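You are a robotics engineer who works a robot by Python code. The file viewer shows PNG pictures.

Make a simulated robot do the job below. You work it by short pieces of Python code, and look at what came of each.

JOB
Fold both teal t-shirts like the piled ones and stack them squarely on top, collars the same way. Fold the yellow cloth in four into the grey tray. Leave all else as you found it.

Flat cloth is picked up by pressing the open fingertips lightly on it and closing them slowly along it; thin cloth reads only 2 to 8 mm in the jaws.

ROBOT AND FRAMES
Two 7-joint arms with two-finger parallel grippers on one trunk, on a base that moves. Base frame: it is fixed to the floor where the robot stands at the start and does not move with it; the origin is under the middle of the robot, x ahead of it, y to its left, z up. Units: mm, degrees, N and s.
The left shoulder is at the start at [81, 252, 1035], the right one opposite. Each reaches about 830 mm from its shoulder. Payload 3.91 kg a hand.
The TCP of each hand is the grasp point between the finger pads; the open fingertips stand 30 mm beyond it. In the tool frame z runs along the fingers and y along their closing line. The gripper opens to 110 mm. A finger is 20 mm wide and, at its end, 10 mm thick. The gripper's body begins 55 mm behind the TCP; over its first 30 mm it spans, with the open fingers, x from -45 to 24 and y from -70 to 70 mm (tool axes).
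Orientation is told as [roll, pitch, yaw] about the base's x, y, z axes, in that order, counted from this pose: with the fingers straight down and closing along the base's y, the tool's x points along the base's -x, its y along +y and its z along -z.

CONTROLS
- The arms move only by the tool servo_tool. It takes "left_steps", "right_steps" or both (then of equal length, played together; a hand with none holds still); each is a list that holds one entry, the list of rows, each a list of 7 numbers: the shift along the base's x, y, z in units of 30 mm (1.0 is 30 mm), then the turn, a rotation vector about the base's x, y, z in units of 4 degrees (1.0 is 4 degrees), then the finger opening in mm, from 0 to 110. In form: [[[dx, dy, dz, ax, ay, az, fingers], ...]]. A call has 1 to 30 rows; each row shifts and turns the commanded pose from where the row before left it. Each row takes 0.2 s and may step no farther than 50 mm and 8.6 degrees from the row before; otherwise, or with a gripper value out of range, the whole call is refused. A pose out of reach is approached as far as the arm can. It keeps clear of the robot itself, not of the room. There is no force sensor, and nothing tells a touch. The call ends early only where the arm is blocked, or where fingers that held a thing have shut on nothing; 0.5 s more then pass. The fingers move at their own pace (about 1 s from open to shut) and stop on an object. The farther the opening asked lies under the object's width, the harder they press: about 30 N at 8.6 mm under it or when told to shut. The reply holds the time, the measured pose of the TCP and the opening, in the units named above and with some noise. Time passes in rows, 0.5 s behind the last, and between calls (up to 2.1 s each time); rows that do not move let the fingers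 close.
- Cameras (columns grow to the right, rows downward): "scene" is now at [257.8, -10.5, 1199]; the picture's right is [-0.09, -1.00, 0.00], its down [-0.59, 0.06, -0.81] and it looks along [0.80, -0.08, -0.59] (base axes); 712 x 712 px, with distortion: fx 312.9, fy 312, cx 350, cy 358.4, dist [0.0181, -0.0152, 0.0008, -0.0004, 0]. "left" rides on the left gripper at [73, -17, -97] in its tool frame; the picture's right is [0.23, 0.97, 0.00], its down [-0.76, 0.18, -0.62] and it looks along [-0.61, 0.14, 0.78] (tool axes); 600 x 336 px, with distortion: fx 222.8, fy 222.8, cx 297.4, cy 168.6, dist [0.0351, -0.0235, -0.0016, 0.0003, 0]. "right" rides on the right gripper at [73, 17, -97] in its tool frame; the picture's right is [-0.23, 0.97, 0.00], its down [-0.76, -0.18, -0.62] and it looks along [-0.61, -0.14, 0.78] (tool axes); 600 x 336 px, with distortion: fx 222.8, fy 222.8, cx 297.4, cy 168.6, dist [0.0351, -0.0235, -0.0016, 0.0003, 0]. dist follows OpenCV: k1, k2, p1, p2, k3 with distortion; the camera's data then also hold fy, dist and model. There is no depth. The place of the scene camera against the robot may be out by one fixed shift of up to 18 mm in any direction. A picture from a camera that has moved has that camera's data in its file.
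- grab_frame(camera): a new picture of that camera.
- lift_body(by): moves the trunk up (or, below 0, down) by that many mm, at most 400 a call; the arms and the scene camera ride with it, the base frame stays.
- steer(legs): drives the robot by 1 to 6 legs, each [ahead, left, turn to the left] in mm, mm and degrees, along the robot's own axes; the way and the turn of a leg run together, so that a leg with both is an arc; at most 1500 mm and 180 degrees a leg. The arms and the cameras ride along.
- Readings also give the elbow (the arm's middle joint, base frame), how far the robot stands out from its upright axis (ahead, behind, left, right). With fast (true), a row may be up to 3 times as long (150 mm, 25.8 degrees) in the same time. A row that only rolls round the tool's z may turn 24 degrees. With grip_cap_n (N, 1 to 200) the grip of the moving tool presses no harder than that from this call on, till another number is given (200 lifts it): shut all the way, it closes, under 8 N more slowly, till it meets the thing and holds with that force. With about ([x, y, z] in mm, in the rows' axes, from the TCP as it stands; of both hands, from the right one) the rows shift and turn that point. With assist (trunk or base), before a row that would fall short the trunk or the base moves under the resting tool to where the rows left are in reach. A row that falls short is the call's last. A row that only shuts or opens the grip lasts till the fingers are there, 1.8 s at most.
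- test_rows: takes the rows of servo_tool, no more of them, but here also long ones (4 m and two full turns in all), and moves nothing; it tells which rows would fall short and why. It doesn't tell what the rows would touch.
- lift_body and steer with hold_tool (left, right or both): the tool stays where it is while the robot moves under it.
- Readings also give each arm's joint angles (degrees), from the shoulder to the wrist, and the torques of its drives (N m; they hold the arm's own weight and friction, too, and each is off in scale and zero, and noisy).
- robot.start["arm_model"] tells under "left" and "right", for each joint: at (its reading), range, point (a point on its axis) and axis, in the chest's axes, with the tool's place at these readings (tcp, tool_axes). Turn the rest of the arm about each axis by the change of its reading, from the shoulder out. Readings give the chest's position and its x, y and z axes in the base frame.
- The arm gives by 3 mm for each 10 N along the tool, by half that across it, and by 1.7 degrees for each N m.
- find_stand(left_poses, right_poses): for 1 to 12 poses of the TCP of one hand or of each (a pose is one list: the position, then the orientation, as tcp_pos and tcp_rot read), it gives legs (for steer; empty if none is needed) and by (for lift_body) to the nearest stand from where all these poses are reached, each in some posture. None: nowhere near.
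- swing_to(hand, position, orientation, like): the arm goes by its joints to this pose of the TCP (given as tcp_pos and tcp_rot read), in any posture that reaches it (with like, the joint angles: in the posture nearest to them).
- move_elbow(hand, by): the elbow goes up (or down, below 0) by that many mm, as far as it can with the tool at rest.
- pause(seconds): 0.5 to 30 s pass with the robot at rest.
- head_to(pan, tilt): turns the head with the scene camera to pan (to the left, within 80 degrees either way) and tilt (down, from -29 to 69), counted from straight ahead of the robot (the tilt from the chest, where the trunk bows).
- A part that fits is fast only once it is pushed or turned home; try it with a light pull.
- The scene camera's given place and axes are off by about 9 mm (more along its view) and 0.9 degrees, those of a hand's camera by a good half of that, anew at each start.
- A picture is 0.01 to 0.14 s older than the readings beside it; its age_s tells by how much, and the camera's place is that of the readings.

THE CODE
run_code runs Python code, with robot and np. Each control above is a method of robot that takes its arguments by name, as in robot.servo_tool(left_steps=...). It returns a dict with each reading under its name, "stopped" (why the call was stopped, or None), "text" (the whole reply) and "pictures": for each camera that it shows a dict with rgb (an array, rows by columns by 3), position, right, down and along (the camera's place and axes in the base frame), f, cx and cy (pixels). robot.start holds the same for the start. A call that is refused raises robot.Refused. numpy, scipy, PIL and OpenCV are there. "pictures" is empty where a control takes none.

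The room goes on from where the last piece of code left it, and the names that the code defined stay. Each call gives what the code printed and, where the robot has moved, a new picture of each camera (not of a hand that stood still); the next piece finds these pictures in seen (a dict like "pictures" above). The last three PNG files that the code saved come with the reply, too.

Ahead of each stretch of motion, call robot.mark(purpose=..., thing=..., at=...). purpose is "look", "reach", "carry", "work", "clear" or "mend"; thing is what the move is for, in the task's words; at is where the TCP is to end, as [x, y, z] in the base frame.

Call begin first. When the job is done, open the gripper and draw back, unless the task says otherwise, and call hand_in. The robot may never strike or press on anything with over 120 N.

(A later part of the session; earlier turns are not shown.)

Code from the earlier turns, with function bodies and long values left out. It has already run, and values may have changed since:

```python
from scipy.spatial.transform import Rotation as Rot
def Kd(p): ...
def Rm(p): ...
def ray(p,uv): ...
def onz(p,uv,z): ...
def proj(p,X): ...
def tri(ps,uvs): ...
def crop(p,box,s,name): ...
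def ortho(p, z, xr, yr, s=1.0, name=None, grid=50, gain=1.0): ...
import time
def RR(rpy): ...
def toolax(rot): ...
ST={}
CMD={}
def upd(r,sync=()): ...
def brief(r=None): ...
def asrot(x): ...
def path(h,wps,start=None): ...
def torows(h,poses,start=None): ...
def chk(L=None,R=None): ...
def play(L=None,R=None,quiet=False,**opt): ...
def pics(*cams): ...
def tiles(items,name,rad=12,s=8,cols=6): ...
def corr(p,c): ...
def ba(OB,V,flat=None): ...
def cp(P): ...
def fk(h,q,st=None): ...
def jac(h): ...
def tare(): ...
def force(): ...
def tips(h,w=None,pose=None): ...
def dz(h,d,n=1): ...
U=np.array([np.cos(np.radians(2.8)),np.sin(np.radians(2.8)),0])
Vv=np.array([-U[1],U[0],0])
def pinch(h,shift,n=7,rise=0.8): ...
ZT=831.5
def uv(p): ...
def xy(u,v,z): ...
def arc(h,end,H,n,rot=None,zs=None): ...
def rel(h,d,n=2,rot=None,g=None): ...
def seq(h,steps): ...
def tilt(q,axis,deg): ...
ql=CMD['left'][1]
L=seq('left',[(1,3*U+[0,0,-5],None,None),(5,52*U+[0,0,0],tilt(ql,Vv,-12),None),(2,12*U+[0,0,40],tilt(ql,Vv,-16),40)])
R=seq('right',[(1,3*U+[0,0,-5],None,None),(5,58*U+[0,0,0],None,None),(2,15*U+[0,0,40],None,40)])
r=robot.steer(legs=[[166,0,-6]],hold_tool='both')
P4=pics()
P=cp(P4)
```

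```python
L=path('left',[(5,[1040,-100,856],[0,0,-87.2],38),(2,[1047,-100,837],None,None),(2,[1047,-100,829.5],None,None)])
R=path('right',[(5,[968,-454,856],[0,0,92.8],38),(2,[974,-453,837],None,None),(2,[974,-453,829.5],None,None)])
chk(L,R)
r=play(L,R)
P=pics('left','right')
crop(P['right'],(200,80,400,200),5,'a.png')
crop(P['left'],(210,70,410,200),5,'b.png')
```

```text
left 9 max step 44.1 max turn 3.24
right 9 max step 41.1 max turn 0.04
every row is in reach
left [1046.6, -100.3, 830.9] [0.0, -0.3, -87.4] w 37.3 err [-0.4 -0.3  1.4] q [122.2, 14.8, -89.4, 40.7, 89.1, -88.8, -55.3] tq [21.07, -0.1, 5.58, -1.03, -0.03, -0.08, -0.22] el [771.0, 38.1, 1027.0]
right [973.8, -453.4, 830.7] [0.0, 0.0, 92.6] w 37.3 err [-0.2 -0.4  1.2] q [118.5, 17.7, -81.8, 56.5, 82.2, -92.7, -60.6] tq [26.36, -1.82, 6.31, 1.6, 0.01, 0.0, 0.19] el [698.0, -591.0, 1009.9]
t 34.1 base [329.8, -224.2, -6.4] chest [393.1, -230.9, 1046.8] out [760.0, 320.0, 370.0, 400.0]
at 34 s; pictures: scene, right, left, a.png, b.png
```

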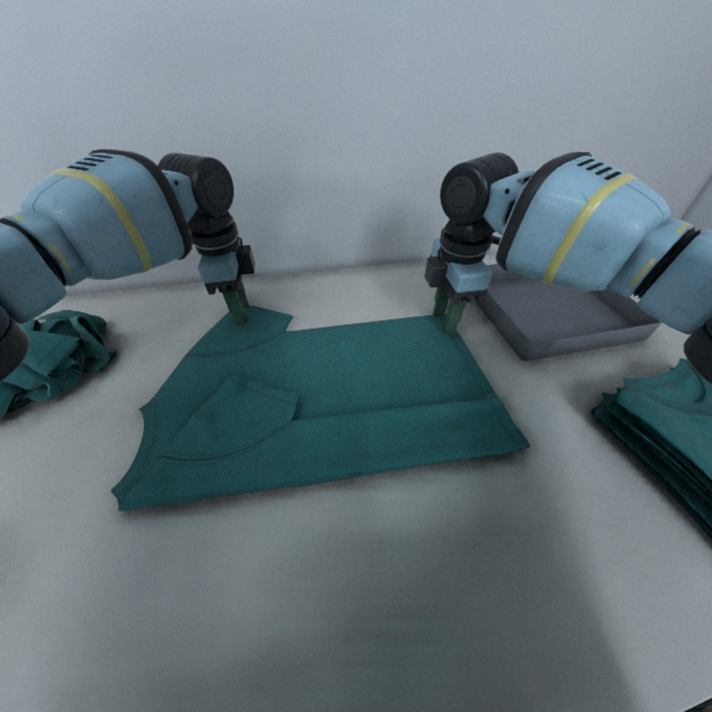

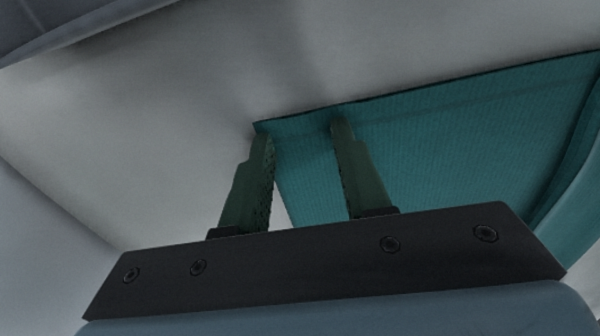

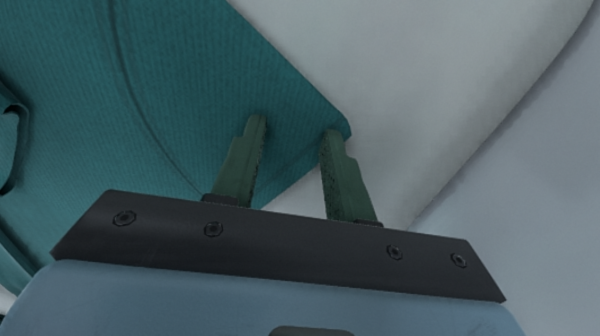

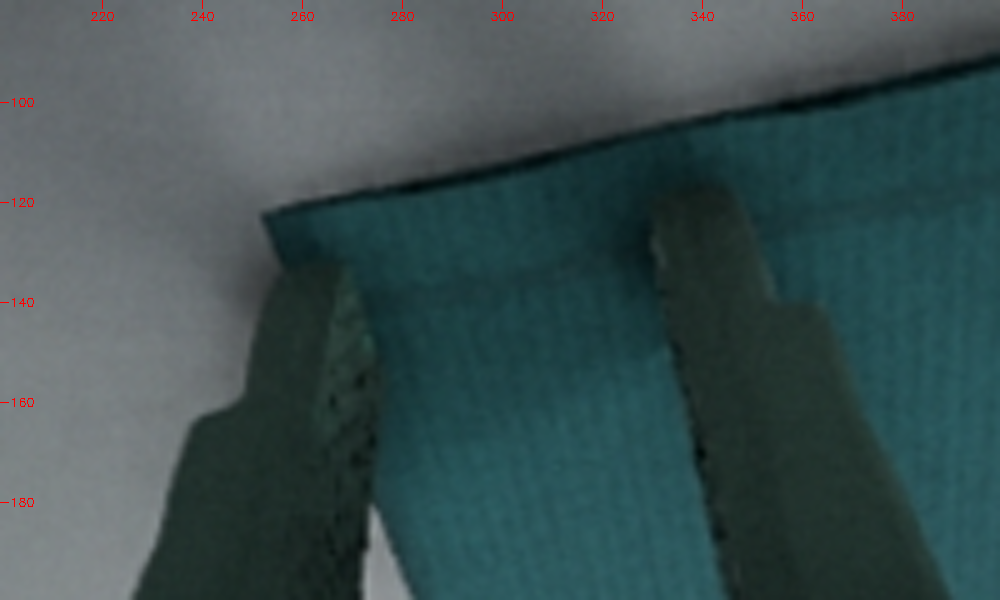

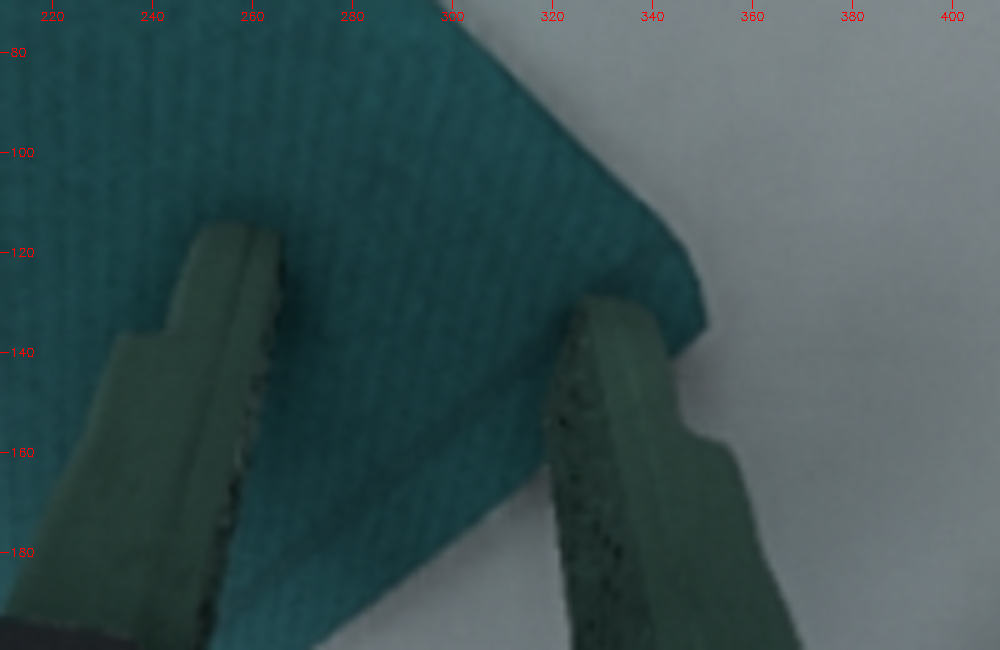

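```python
robot.mark(purpose="work",thing="flat teal t-shirt, pinch far side",at=[1032,-101,829])
r=play(pinch('left',-15*U,rise=-0.5),pinch('right',-15*U,rise=-0.5))
if ST['left_grip_width']>1.5 and ST['right_grip_width']>1.5:
    vl=uv(CMD['left'][0])[1];vr=uv(CMD['right'][0])[1]
    L=arc('left',xy(5,vl,ZT+25),82,13); R=arc('right',xy(84,vr,ZT+20),26,13)
    robot.mark(purpose="work",thing="flat teal t-shirt, fold far side in",at=list(L[-1][0]))
    r=play(L,R)
P=cp(pics())
ortho(P['scene'],806,(620,1130),(-540,100),1.6,'a.png',50)
crop(P['right'],(200,60,400,200),5,'b.png')
```

```text
left [1032.0, -101.0, 830.6] [0.2, 0.1, -87.4] w 3.5 err [-0.  -0.3  1.6] q [122.4, 18.6, -89.2, 49.5, 88.5, -89.2, -50.3] tq [20.21, -0.46, 5.64, -1.25, 0.06, -0.26, -0.22] el [768.9, 60.0, 1025.0]
right [958.9, -453.1, 830.5] [-0.2, 0.2, 92.9] w 3.5 err [-0.1  0.6  1.5] q [119.4, 20.9, -83.8, 63.2, 84.0, -92.2, -57.2] tq [23.93, -1.01, 5.69, 1.28, 0.21, -0.18, 0.2] el [692.0, -608.1, 1012.1]
t 36.5 base [329.8, -224.2, -6.4] chest [393.4, -230.7, 1044.7] out [740.0, 320.0, 400.0, 420.0]
left [809.7, -111.4, 855.8] [0.0, -0.1, -87.3] w 3.5 err [-0.2  0.2 -0.7] q [125.3, 41.5, -89.5, 115.2, 91.6, -90.8, -7.5] tq [16.73, -0.58, 7.9, -1.65, 0.22, -0.28, -0.27] el [725.9, 186.2, 1039.9]
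right [905.9, -455.6, 851.4] [0.3, 0.1, 92.9] w 3.4 err [ 0.   0.7 -0.1] q [119.5, 29.3, -81.6, 81.4, 85.3, -95.8, -47.5] tq [24.66, -0.99, 7.77, 1.31, -0.03, 0.02, 0.2] el [671.0, -652.0, 1014.0]
t 39.6 base [329.8, -224.2, -6.4] chest [393.9, -230.6, 1044.6] out [660.0, 320.0, 510.0, 460.0]
at 40 s; pictures: scene, right, left, a.png, b.png
```

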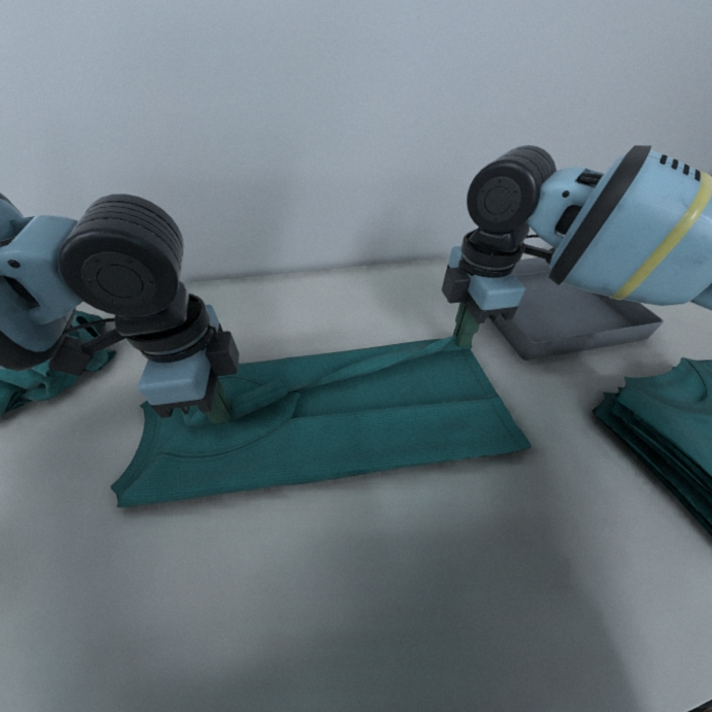

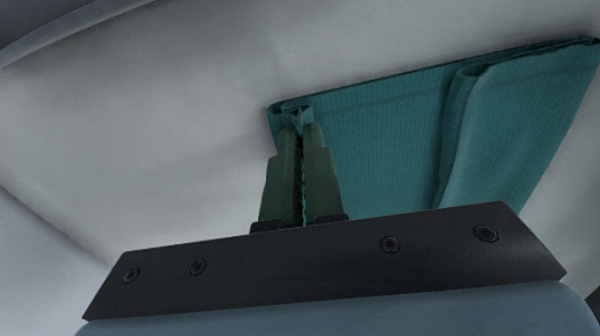

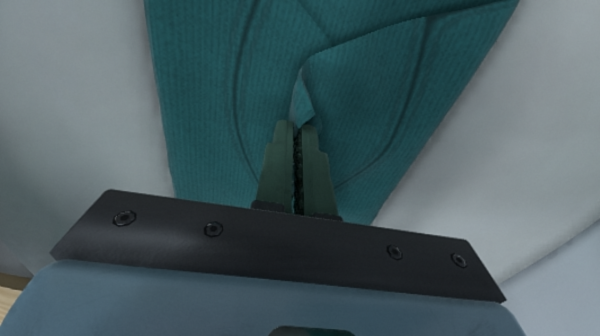

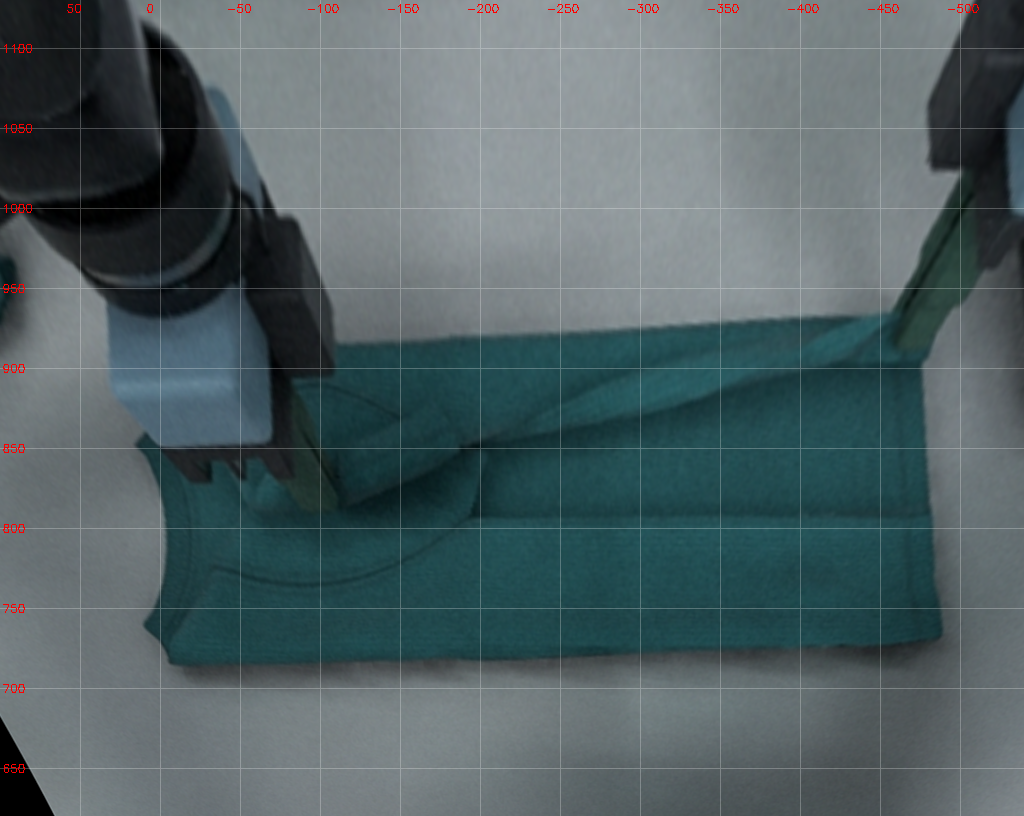

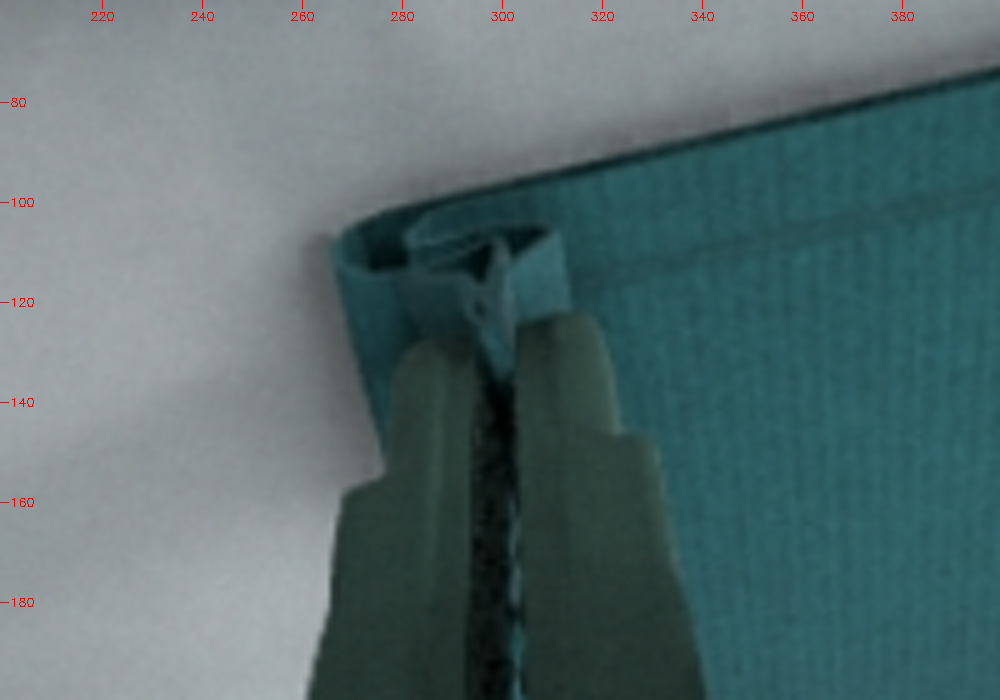

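```python
L=seq('left',[(2,-5*U+[0,0,-2],None,None),(3,-2*U,None,36),(1,-3*U+[0,0,-5],None,None),(5,-56*U,None,None),(2,-10*U+[0,0,45],None,42)])
R=seq('right',[(2,-14*U+[0,0,-2],None,None),(3,-4*U,None,36),(1,-3*U+[0,0,-4.5],None,None),(5,-54*U,None,None),(2,-10*U+[0,0,50],None,42)])
robot.mark(purpose="clear",thing="flat teal t-shirt, smooth the folded edge and lift off",at=list(L[-1][0]))
r=play(L,R)
P=cp(pics())
ortho(P['scene'],806,(620,1130),(-540,100),1.6,'a.png',50)
```

```text
left [733.7, -114.9, 894.2] [-0.2, -0.2, -87.3] w 42.5 err [-0.3  0.4 -0.3] q [128.8, 42.9, -85.6, 129.3, 98.0, -93.5, 5.7] tq [14.49, -1.34, 7.36, -1.83, 0.12, -0.15, -0.29] el [720.9, 193.0, 1060.0]
right [820.8, -460.4, 894.8] [0.0, 0.1, 92.9] w 41.6 err [-0.2  0.1 -0.2] q [121.6, 39.6, -78.6, 104.1, 90.7, -100.2, -34.7] tq [21.27, -1.81, 7.83, 0.37, 0.06, -0.07, 0.18] el [636.0, -701.1, 1030.0]
t 43.0 base [329.8, -224.2, -6.4] chest [393.5, -230.9, 1046.1] out [580.0, 320.0, 520.0, 510.0]
at 43 s; pictures: scene, right, left, a.png
```

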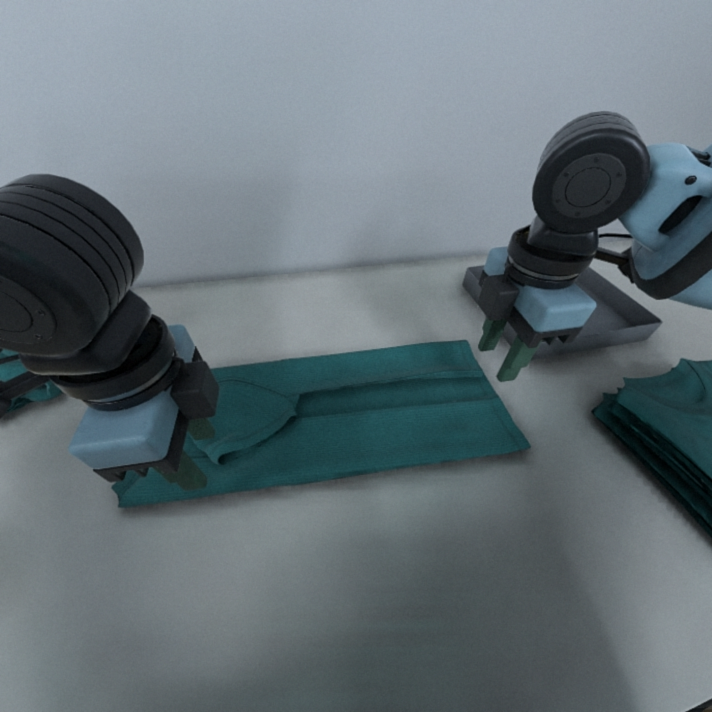

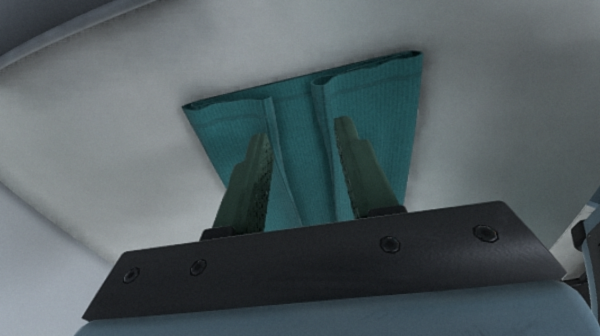

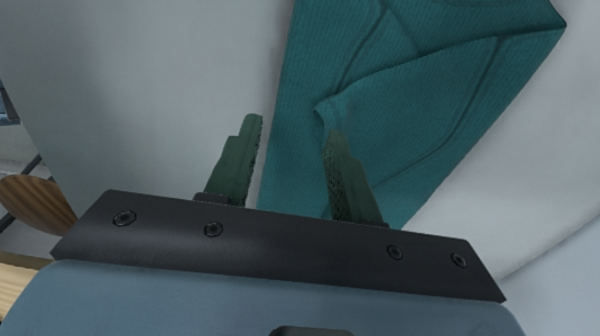

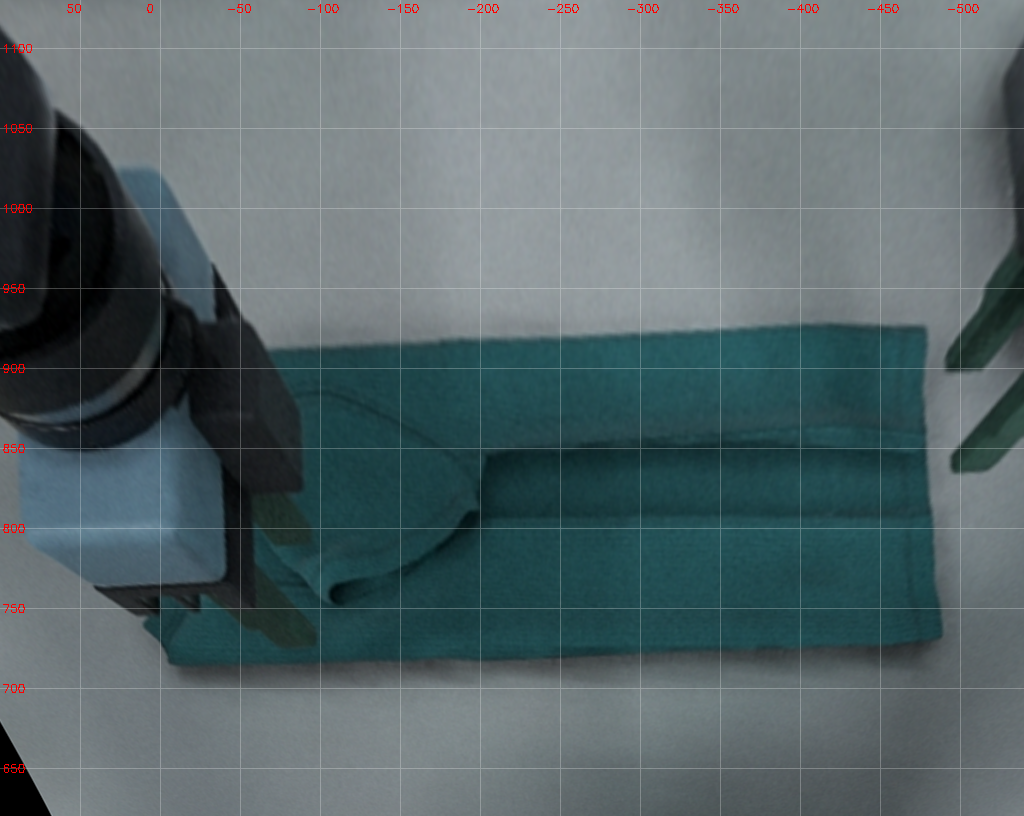

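```python
robot.mark(purpose="reach",thing="flat teal t-shirt, shoulder corners",at=[885,-20,860])
r=robot.steer(legs=[[-6,-4,-12]],hold_tool='both'); upd(r,('left','right')); brief(r)
P=cp(pics())
ortho(P['left'],806,(680,950),(-200,70),3,'a.png',50)
L=path('left',[(12,[884,-20,880],[0,0,-177.2],42)])
R=path('right',[(12,[739,-26,880],[0,0,2.8],42)])
chk(L,R)
def tst(lp,rp,n=8):
    L=[];R=[];sl=CMD['left'];sr=CMD['right']
    for a in lp:
        L+=path('left',[(a[2] if len(a)>2 else n,a[0],a[1],None)],start=sl); sl=L[-1]
    for a in rp:
        R+=path('right',[(a[2] if len(a)>2 else n,a[0],a[1],None)],start=sr); sr=R[-1]
    kw={}
    if L: kw['left_steps']=[torows('left',L)]
    if R: kw['right_steps']=[torows('right',R)]
    print(robot.test_rows(**kw)['text'])
tst([([884,-20,831],[0,0,-177.2]),([895,-230,990],None),([905,-455,835],None)],[([739,-26,831],[0,0,2.8]),([750,-237,990],None),([760,-462,835],None)])
```

```text
left [734.4, -115.8, 894.0] [0.2, -0.1, -87.2] w 42.5 err [0. 0. 0.] q [129.8, 61.1, -85.0, 139.4, 99.4, -94.3, 9.9] tq [11.8, -1.68, 6.3, -2.43, 0.06, -0.04, -0.24] el [742.0, 192.0, 1056.2]
right [821.3, -460.7, 895.2] [0.1, -0.1, 92.7] w 41.6 err [0. 0. 0.] q [123.3, 19.6, -80.4, 87.5, 89.2, -99.4, -43.1] tq [24.1, -1.21, 8.09, 0.94, 0.07, -0.04, 0.22] el [602.0, -672.0, 1036.0]
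t 45.6 base [323.1, -228.1, -18.2] chest [384.6, -246.9, 1044.6] out [610.0, 320.0, 590.0, 400.0]
left 12 max step 14.7 max turn 7.52
right 12 max step 36.9 max turn 7.48
right hand would fall short: row 8, 9, 10, 11, 12 (row 8: the arm would meet the robot's body; short by 32.0 mm and 7.0 degrees; no clear posture reaches the last pose from here; it does with the base 0.0 mm ahead and 200.0 to the left; with assist the robot looks for a place from which the rows are in reach)
right hand would fall short: row 5, 6, 7, 8, 9, 10, 11, 12, 13, 14, 15 (row 5: the arm would meet the robot's body; short by 7.0 mm and 1.0 degrees; another posture of the arm reaches the last pose; with assist the robot looks for a place from which the rows are in reach)
at 46 s; pictures: scene, a.png
```

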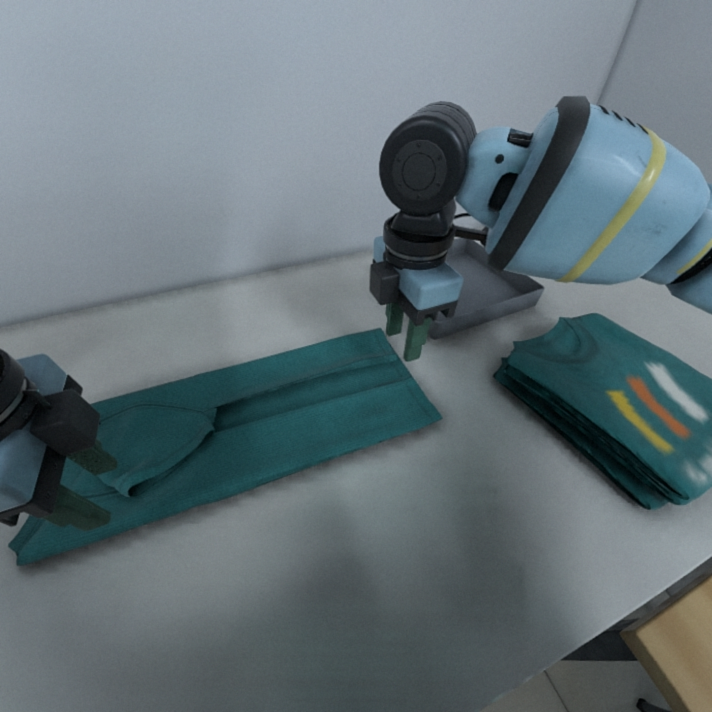

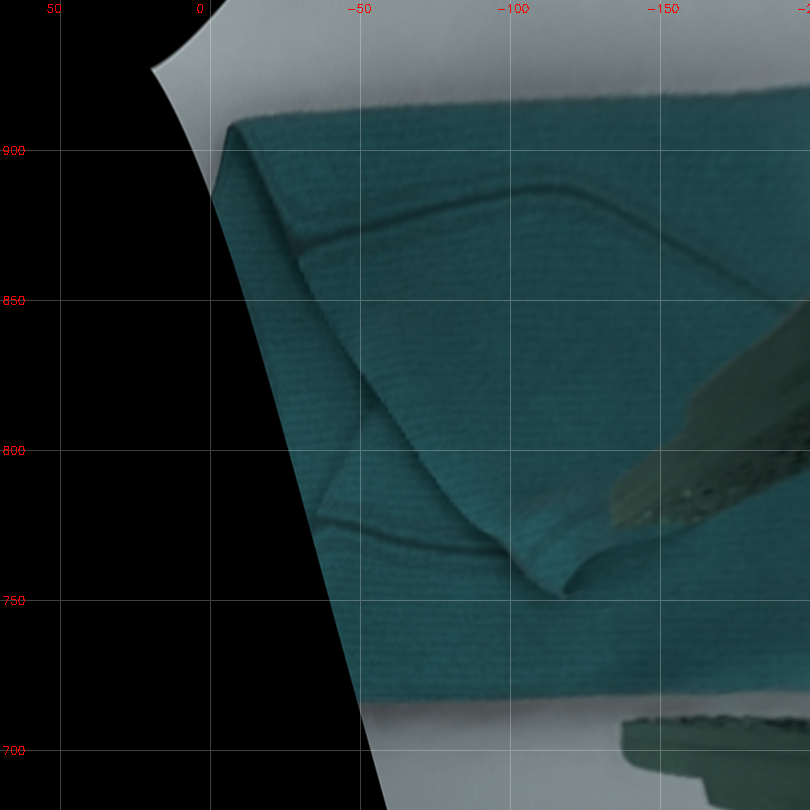

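```python
print('left away')
tst([([900,100,900],[0,0,-177.2],4),([900,100,900],None,20)],[([821,-460,895],None,4),([739,-26,860],[0,0,2.8],20)])
print('left away, yaw93')
tst([([900,100,900],[0,0,-177.2],4),([900,100,900],None,20)],[([821,-460,895],None,4),([739,-26,860],None,20)])
print('left at corner first')
tst([([884,-20,860],[0,0,-177.2],4),([884,-20,860],None,20)],[([821,-460,895],None,4),([739,-26,860],[0,0,2.8],20)])
print('tilted')
for t in (20,35):
  tst([([884,-20,860],[0,0,-177.2],4),([884,-20,860],None,20)],[([821,-460,895],None,4),([739,-26,860],[0,-t,2.8],20)])
  tst([([884,-20,860],[0,0,-177.2],4),([884,-20,860],None,20)],[([821,-460,895],None,4),([739,-26,860],[t,0,2.8],20)])
for lp,rp in [([[884,-20,831,0,0,-177]],[[739,-26,831,0,0,3]]),([[884,-20,831,0,0,-177],[905,-455,835,0,0,-177]],[[739,-26,831,0,0,3],[760,-462,835,0,0,3]])]:
    print(robot.find_stand(left_poses=lp,right_poses=rp)['text'])
```

```text
left away
right hand would fall short: row 17, 18, 19, 20, 21, 22, 23, 24 (row 17: the arm would meet the robot's body; short by 22.0 mm and 5.0 degrees; no clear posture reaches the last pose from here; it does with the base 0.0 mm ahead and 200.0 to the left; with assist the robot looks for a place from which the rows are in reach)
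left away, yaw93
right hand would fall short: row 17, 18, 19, 20, 21, 22, 23, 24 (row 17: the arm would meet the robot's body; short by 22.0 mm and 0.0 degrees; no clear posture reaches the last pose from here; it does with the base 0.0 mm ahead and 200.0 to the left; with assist the robot looks for a place from which the rows are in reach)
left at corner first
right hand would fall short: row 17, 18, 19, 20, 21, 22, 23, 24 (row 17: the arm would meet the robot's body; short by 22.0 mm and 5.0 degrees; no clear posture reaches the last pose from here; it does with the base 0.0 mm ahead and 200.0 to the left; with assist the robot looks for a place from which the rows are in reach)
tilted
right hand would fall short: row 18, 19, 20, 21, 22, 23, 24 (row 18: the arm would meet the robot's body; short by 11.0 mm and 2.0 degrees; no clear posture reaches the last pose from here; it does with the base 0.0 mm ahead and 200.0 to the left; with assist the robot looks for a place from which the rows are in reach)
right hand would fall short: row 19, 20, 21, 22, 23, 24 (row 19: the arm would meet the robot's body; short by 17.0 mm and 3.0 degrees; no clear posture reaches the last pose from here; it does with the base 0.0 mm ahead and 100.0 to the left and the trunk moved by 150.0; with assist the robot looks for a place from which the rows are in reach)
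right hand would fall short: row 19, 20, 21, 22, 23, 24 (row 19: the arm would meet the robot's body; short by 14.0 mm and 3.0 degrees; no clear posture reaches the last pose from here; it does with the base 0.0 mm ahead and 200.0 to the left; with assist the robot looks for a place from which the rows are in reach)
right hand would fall short: row 21, 22, 23, 24 (row 21: the arm would meet the robot's body; short by 6.0 mm and 1.0 degrees; no clear posture reaches the last pose from here; it does with the base 0.0 mm ahead and 100.0 to the left; with assist the robot looks for a place from which the rows are in reach)
legs: [[0.0, 75.0, 0.0], [0.0, 0.0, 15.0]]
by: 0.0
legs: None
by: None
at 46 s; pictures: scene
```

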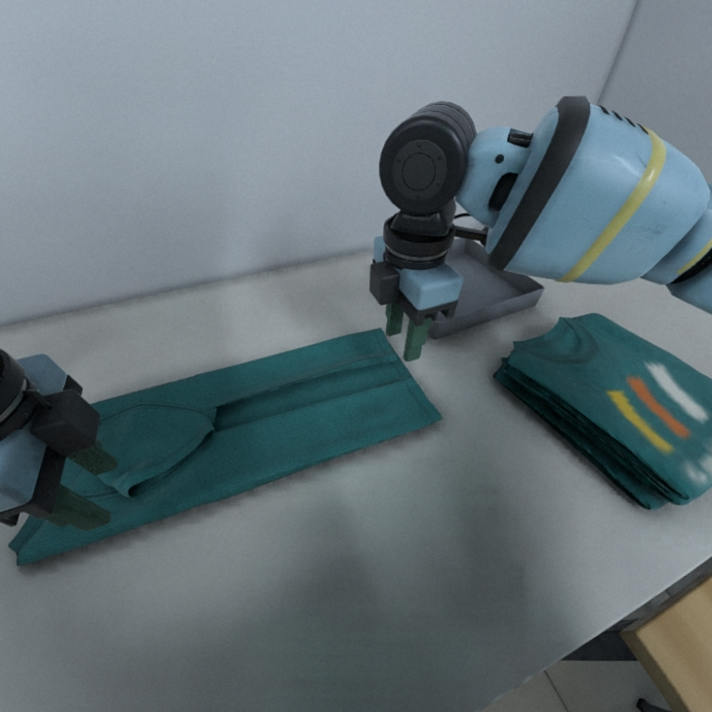

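```python
import re
def basepose(): 
    x,y,hd=ST['robot x, y, heading']; return np.array([x,y]),hd
def rob2w(a,l,b=None):
    o,hd=(np.array(b[:2],float),b[2]) if b is not None else basepose(); c,s=np.cos(np.radians(hd)),np.sin(np.radians(hd))
    return o+[a*c-l*s,a*s+l*c]
def w2rob(p,b=None):
    o,hd=(np.array(b[:2],float),b[2]) if b is not None else basepose(); c,s=np.cos(np.radians(hd)),np.sin(np.radians(hd)); d=np.array(p[:2],float)-o
    return np.array([d[0]*c+d[1]*s,-d[0]*s+d[1]*c])
t0=time.time()
hd=basepose()[1]
for z in (835,960,1150):
  for a in (280,330,380,430,480,530,580,630,680):
    p0=np.r_[rob2w(a,-250),z];p1=np.r_[rob2w(a,250),z]
    R=path('right',[(4,p0,[0,0,hd+20],None)]);R+=path('right',[(25,p1,None,None)],start=R[-1])
    L=path('left',[(4,np.r_[rob2w(450,520),950],None,None)]);L+=[L[-1]]*25
    t=robot.test_rows(left_steps=[torows('left',L)],right_steps=[torows('right',R)])['text']
    m=re.search(r'right hand would fall short: row (\d+).*?\(row \d+: (.*?);',t)
    print(z,a,(-250+20*(int(m.group(1))-5),m.group(2)) if m else t[:80])
print(time.time()-t0)
```

```text
835 280 (-270, 'joint 4 at its end (1 is at the shoulder)')
835 330 (-270, 'joint 4 at its end (1 is at the shoulder)')
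835 380 (170, "the arm would meet the robot's body")
835 430 (170, "the arm would meet the robot's body")
835 480 (150, "the arm would meet the robot's body")
835 530 (130, "the arm would meet the robot's body")
835 580 (110, "the arm would meet the robot's body")
835 630 (50, "the arm would meet the robot's body")
835 680 (-30, 'the arm is stretched')
960 280 (-270, 'joint 4 at its end (1 is at the shoulder)')
960 330 (130, "the arm would meet the robot's body")
960 380 (130, "the arm would meet the robot's body")
960 430 (130, "the arm would meet the robot's body")
960 480 (130, "the arm would meet the robot's body")
960 530 (110, "the arm would meet the robot's body")
960 580 (70, "the arm would meet the robot's body")
960 630 (30, "the arm would meet the robot's body")
960 680 (-50, 'the arm is stretched')
1150 280 (-230, "the arm would meet the robot's body")
1150 330 (-210, "the arm would meet the robot's body")
1150 380 (-170, "the arm would meet the robot's body")
1150 430 (110, "the arm would meet the robot's body")
1150 480 (90, "the arm would meet the robot's body")
1150 530 (50, "the arm would meet the robot's body")
1150 580 (-10, "the arm would meet the robot's body")
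1150 630 (-110, 'joint 6 at its end (1 is at the shoulder)')
1150 680 (-270, 'joint 6 at its end (1 is at the shoulder)')
12.332080841064453
at 46 s; pictures: scene
```

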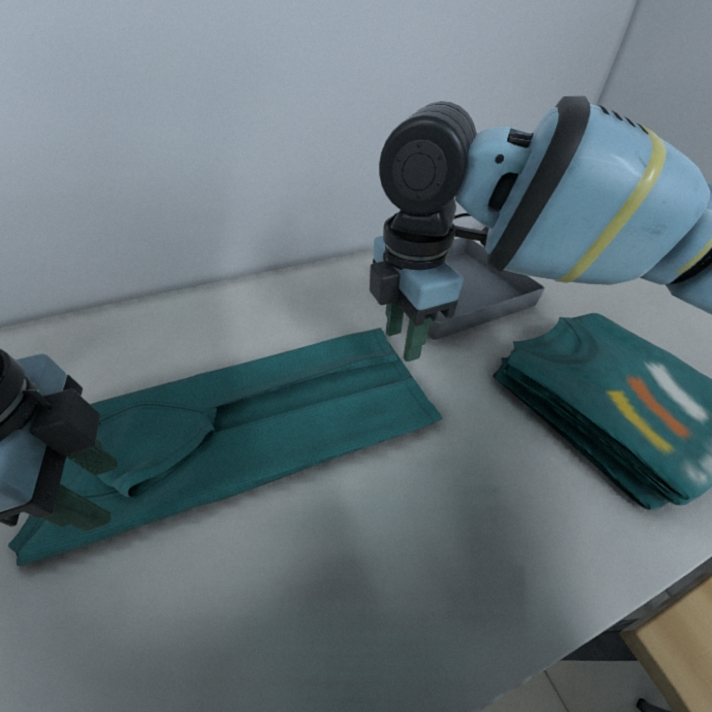

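```python
def w2leg(dx,dy,turn=0):
    hd=basepose()[1]+turn/2; c,s=np.cos(np.radians(hd)),np.sin(np.radians(hd))
    k=1 if turn==0 else np.radians(turn/2)/np.sin(np.radians(turn/2))
    return [float(k*(dx*c+dy*s)),float(k*(-dx*s+dy*c)),float(turn)]
L=path('left',[(12,[893,-232,895],[0,0,-177.2],42)])
R=path('right',[(12,[740,-235,895],[0,0,2.8],42)])
chk(L,R)
tst([([893,-232,895],[0,0,-177.2],6),([893,-232,830],None,3),([893,-250,830],None,3),([898,-350,935],None,5)],[([740,-235,895],[0,0,2.8],6),([740,-235,830],None,3),([740,-253,830],None,3),([745,-353,935],None,5)])
```

```text
left 12 max step 16.5 max turn 7.52
right 12 max step 20.1 max turn 7.48
every row is in reach
every row is in reach
at 46 s; pictures: scene
```

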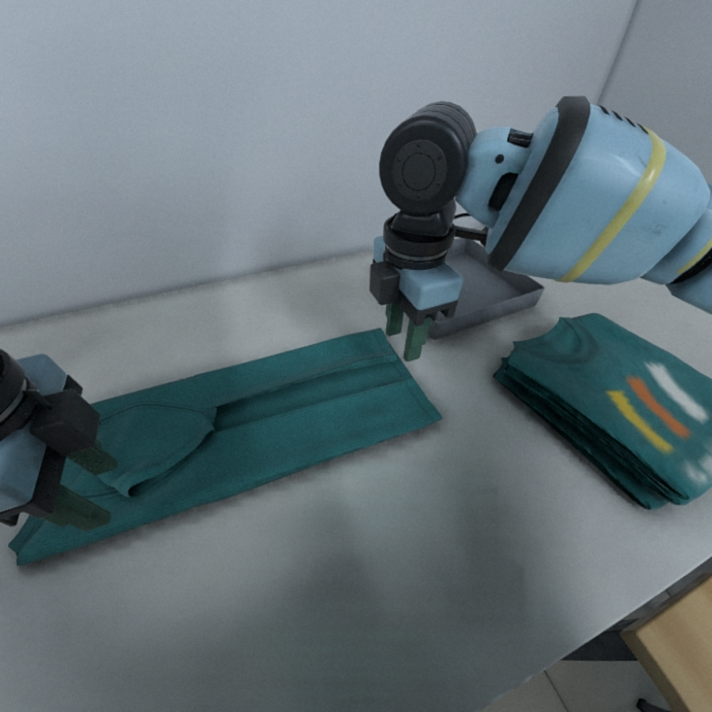

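```python
Pp=cp(pics('scene'))['scene']   # good view of the pile, kept for later
r=play(L,R)
r=robot.steer(legs=[w2leg(-7,202)]); upd(r,('left','right')); brief(r)
P=cp(pics())
ortho(P['left'],806,(680,950),(-150,70),3,'a.png',50)
ortho(P['right'],806,(680,950),(-150,70),3,'b.png',50)
```

```text
left [892.6, -232.0, 895.5] [-0.1, -0.1, -177.4] w 42.5 err [-0.4  0.   0.5] q [126.3, 36.2, -84.7, 96.5, 92.8, -96.6, -98.6] tq [17.33, 0.09, 9.05, -0.8, -0.01, 0.05, -0.17] el [804.0, 60.9, 1049.1]
right [740.2, -235.1, 894.9] [-0.1, 0.1, 2.6] w 41.6 err [ 0.2 -0.1 -0.1] q [123.9, -7.0, -81.4, 90.3, 90.1, -98.7, 76.4] tq [20.67, -0.59, 8.09, 0.98, 0.09, -0.02, 0.17] el [653.0, -527.1, 1038.8]
t 48.3 base [323.0, -228.1, -18.2] chest [384.3, -246.9, 1045.7] out [630.0, 320.0, 490.0, 310.0]
left [885.0, -32.8, 895.4] [0.0, 0.0, -177.1] w 42.5 err [0. 0. 0.] q [126.3, 36.1, -84.7, 96.5, 92.7, -96.5, -98.3] tq [18.66, -0.26, 8.22, -1.28, 0.0, -0.06, -0.19] el [796.2, 260.2, 1048.9]
right [732.1, -35.5, 895.0] [-0.1, 0.0, 3.0] w 41.6 err [0. 0. 0.] q [123.8, -7.0, -81.4, 90.4, 90.1, -98.7, 76.2] tq [19.97, -1.29, 8.14, 0.76, 0.12, -0.01, 0.19] el [646.0, -327.8, 1039.1]
t 50.9 base [315.6, -26.6, -18.1] chest [376.3, -48.0, 1045.7] out [630.0, 320.0, 490.0, 310.0]
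at 51 s; pictures: scene, right, left, a.png, b.png
```

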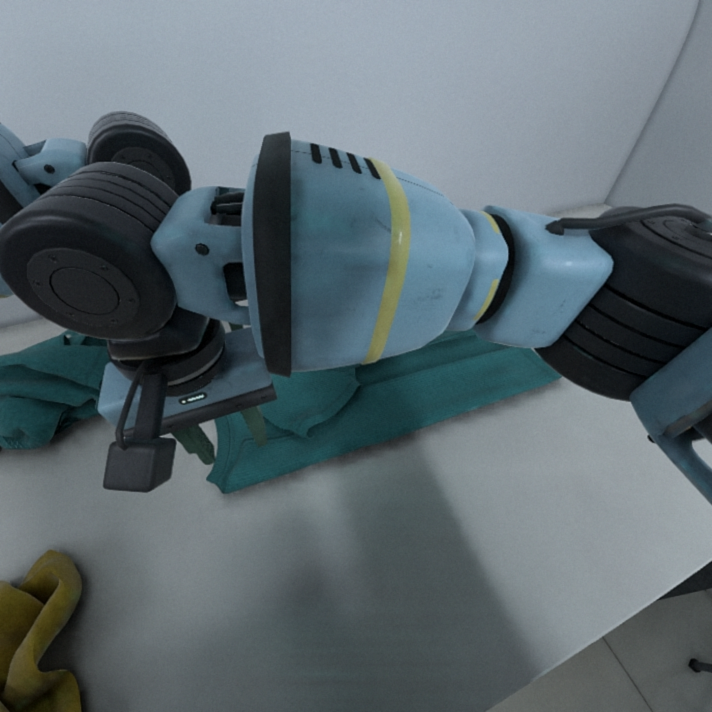

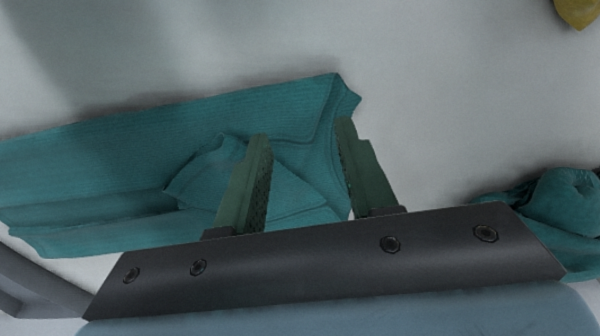

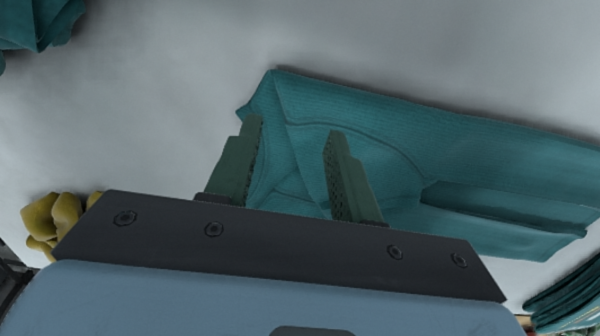

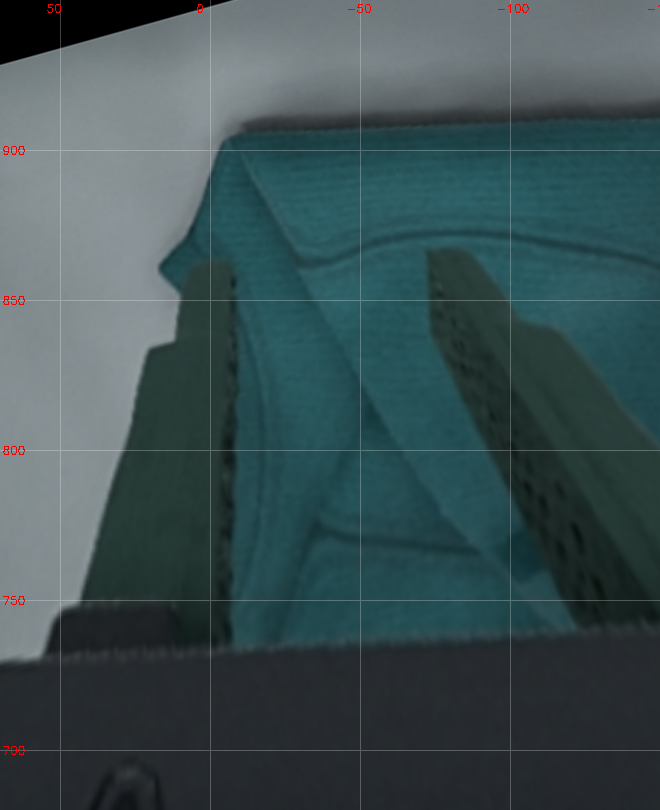

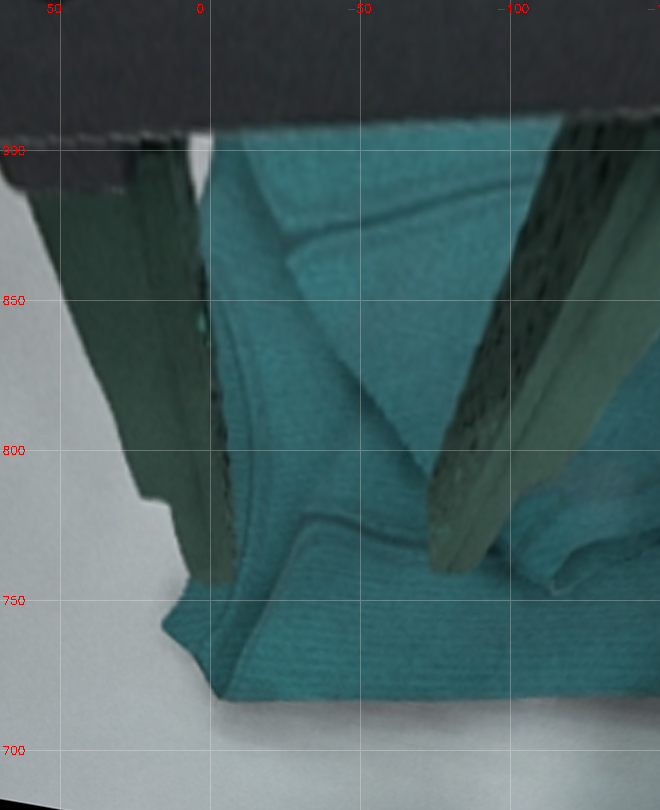

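```python
L=path('left',[(3,[885,-31,840],[0,0,-177.2],None),(2,[885,-31,829.5],None,None)])
R=path('right',[(3,[736,-28,840],[0,0,2.8],None),(2,[736,-28,829.5],None,None)])
chk(L,R)
r=play(L,R)
P=pics('left','right')
crop(P['right'],(200,70,400,200),5,'a.png')
crop(P['left'],(200,70,400,200),5,'b.png')
```

```text
left 5 max step 24.3 max turn 0.04
right 5 max step 24.599999999999998 max turn 0.08
every row is in reach
left [884.7, -31.2, 832.6] [0.3, 0.2, -177.1] w 42.4 err [-0.3 -0.2  3.1] q [119.8, 36.9, -86.7, 97.6, 86.8, -91.1, -98.4] tq [15.24, 0.43, 6.56, -0.27, 0.01, -0.01, -0.23] el [795.2, 265.0, 1016.1]
right [735.8, -28.0, 833.0] [-0.2, -0.1, 3.0] w 41.7 err [-0.2  0.   3.5] q [118.1, -8.0, -86.5, 89.0, 84.1, -94.4, 75.4] tq [17.33, -2.94, 5.26, 0.87, 0.25, 0.27, 0.21] el [645.1, -320.9, 1004.0]
t 52.3 base [315.6, -26.4, -18.1] chest [375.9, -48.0, 1045.7] out [630.0, 320.0, 500.0, 310.0]
at 52 s; pictures: scene, right, left, a.png, b.png
```

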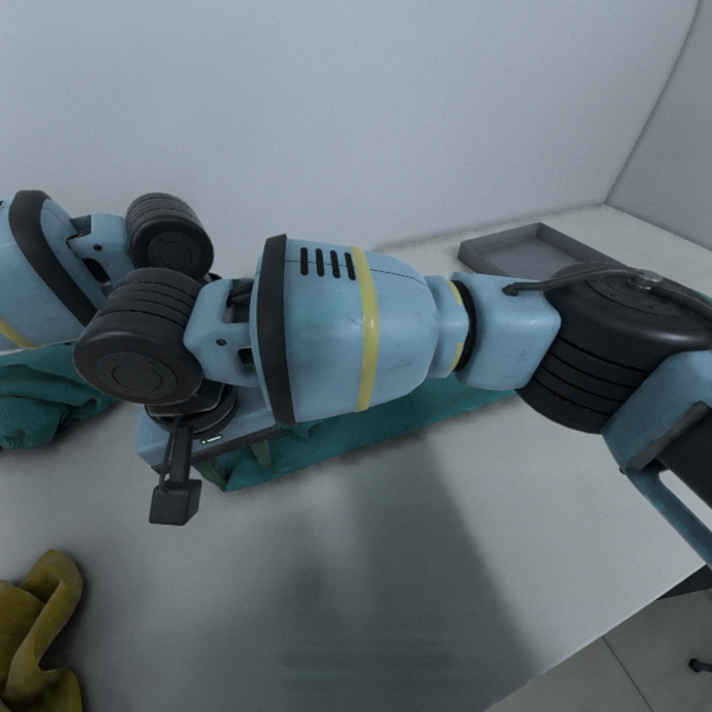

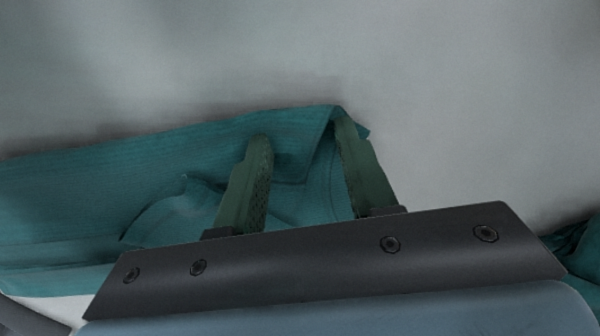

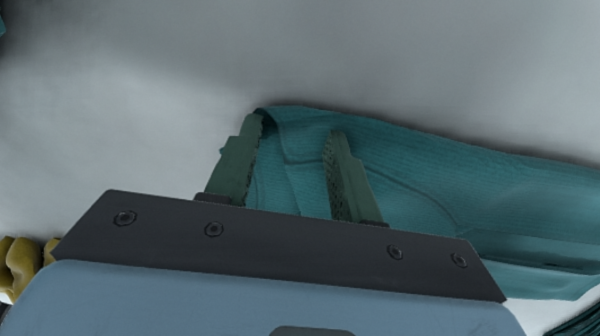

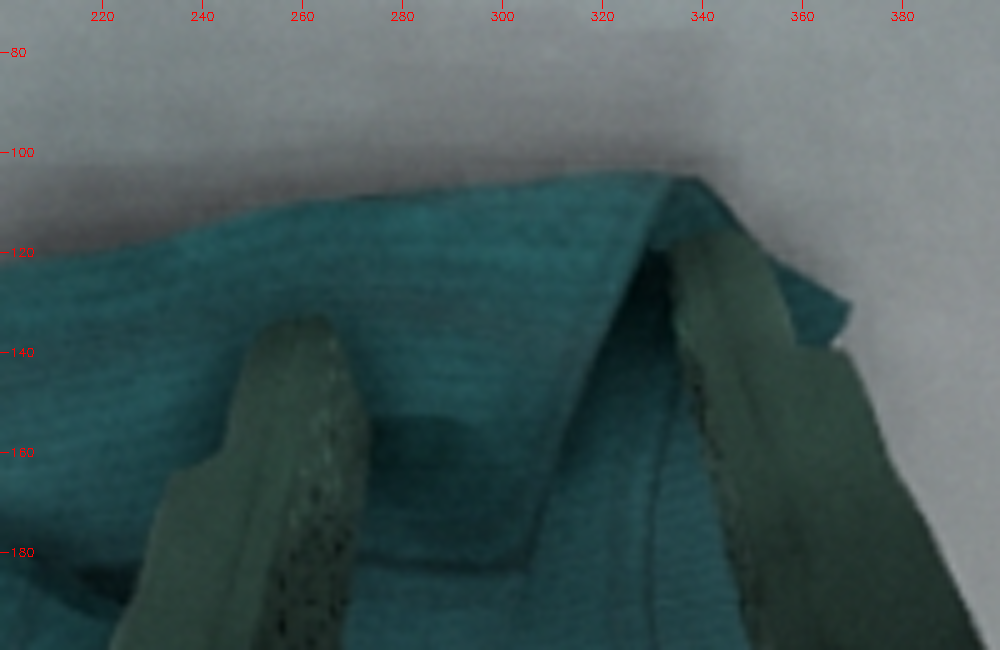

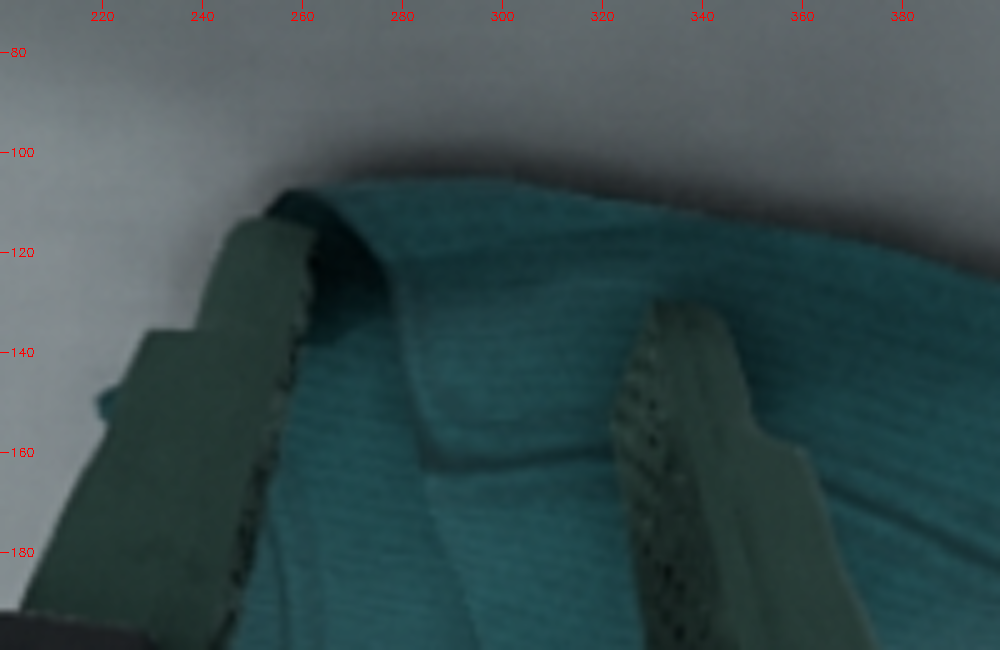

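```python
robot.mark(purpose="work",thing="flat teal t-shirt, pinch shoulder corners",at=[886,-47,830])
r=play(pinch('left',-16*Vv,rise=0.5),pinch('right',-16*Vv,rise=0.5))
P=pics('left','right')
crop(P['right'],(200,70,400,200),5,'a.png')
crop(P['left'],(200,70,400,200),5,'b.png')
```

```text
left [885.1, -47.3, 832.4] [-0.1, 0.2, -177.1] w 2.5 err [-0.7 -0.3  2.4] q [120.6, 34.1, -87.7, 95.3, 87.2, -90.8, -97.8] tq [16.73, 0.03, 7.41, -0.66, 0.14, -0.1, -0.32] el [798.9, 248.9, 1019.2]
right [736.7, -44.0, 833.6] [0.0, -0.2, 2.7] w 2.5 err [-0.1 -0.   3.6] q [117.9, -5.2, -86.2, 91.3, 84.0, -94.4, 75.2] tq [18.0, -1.97, 5.98, 1.13, 0.15, 0.06, 0.21] el [643.0, -337.9, 1003.0]
t 54.7 base [315.6, -26.4, -18.1] chest [376.0, -48.1, 1046.0] out [640.0, 320.0, 480.0, 310.0]
at 55 s; pictures: scene, right, left, a.png, b.png
```

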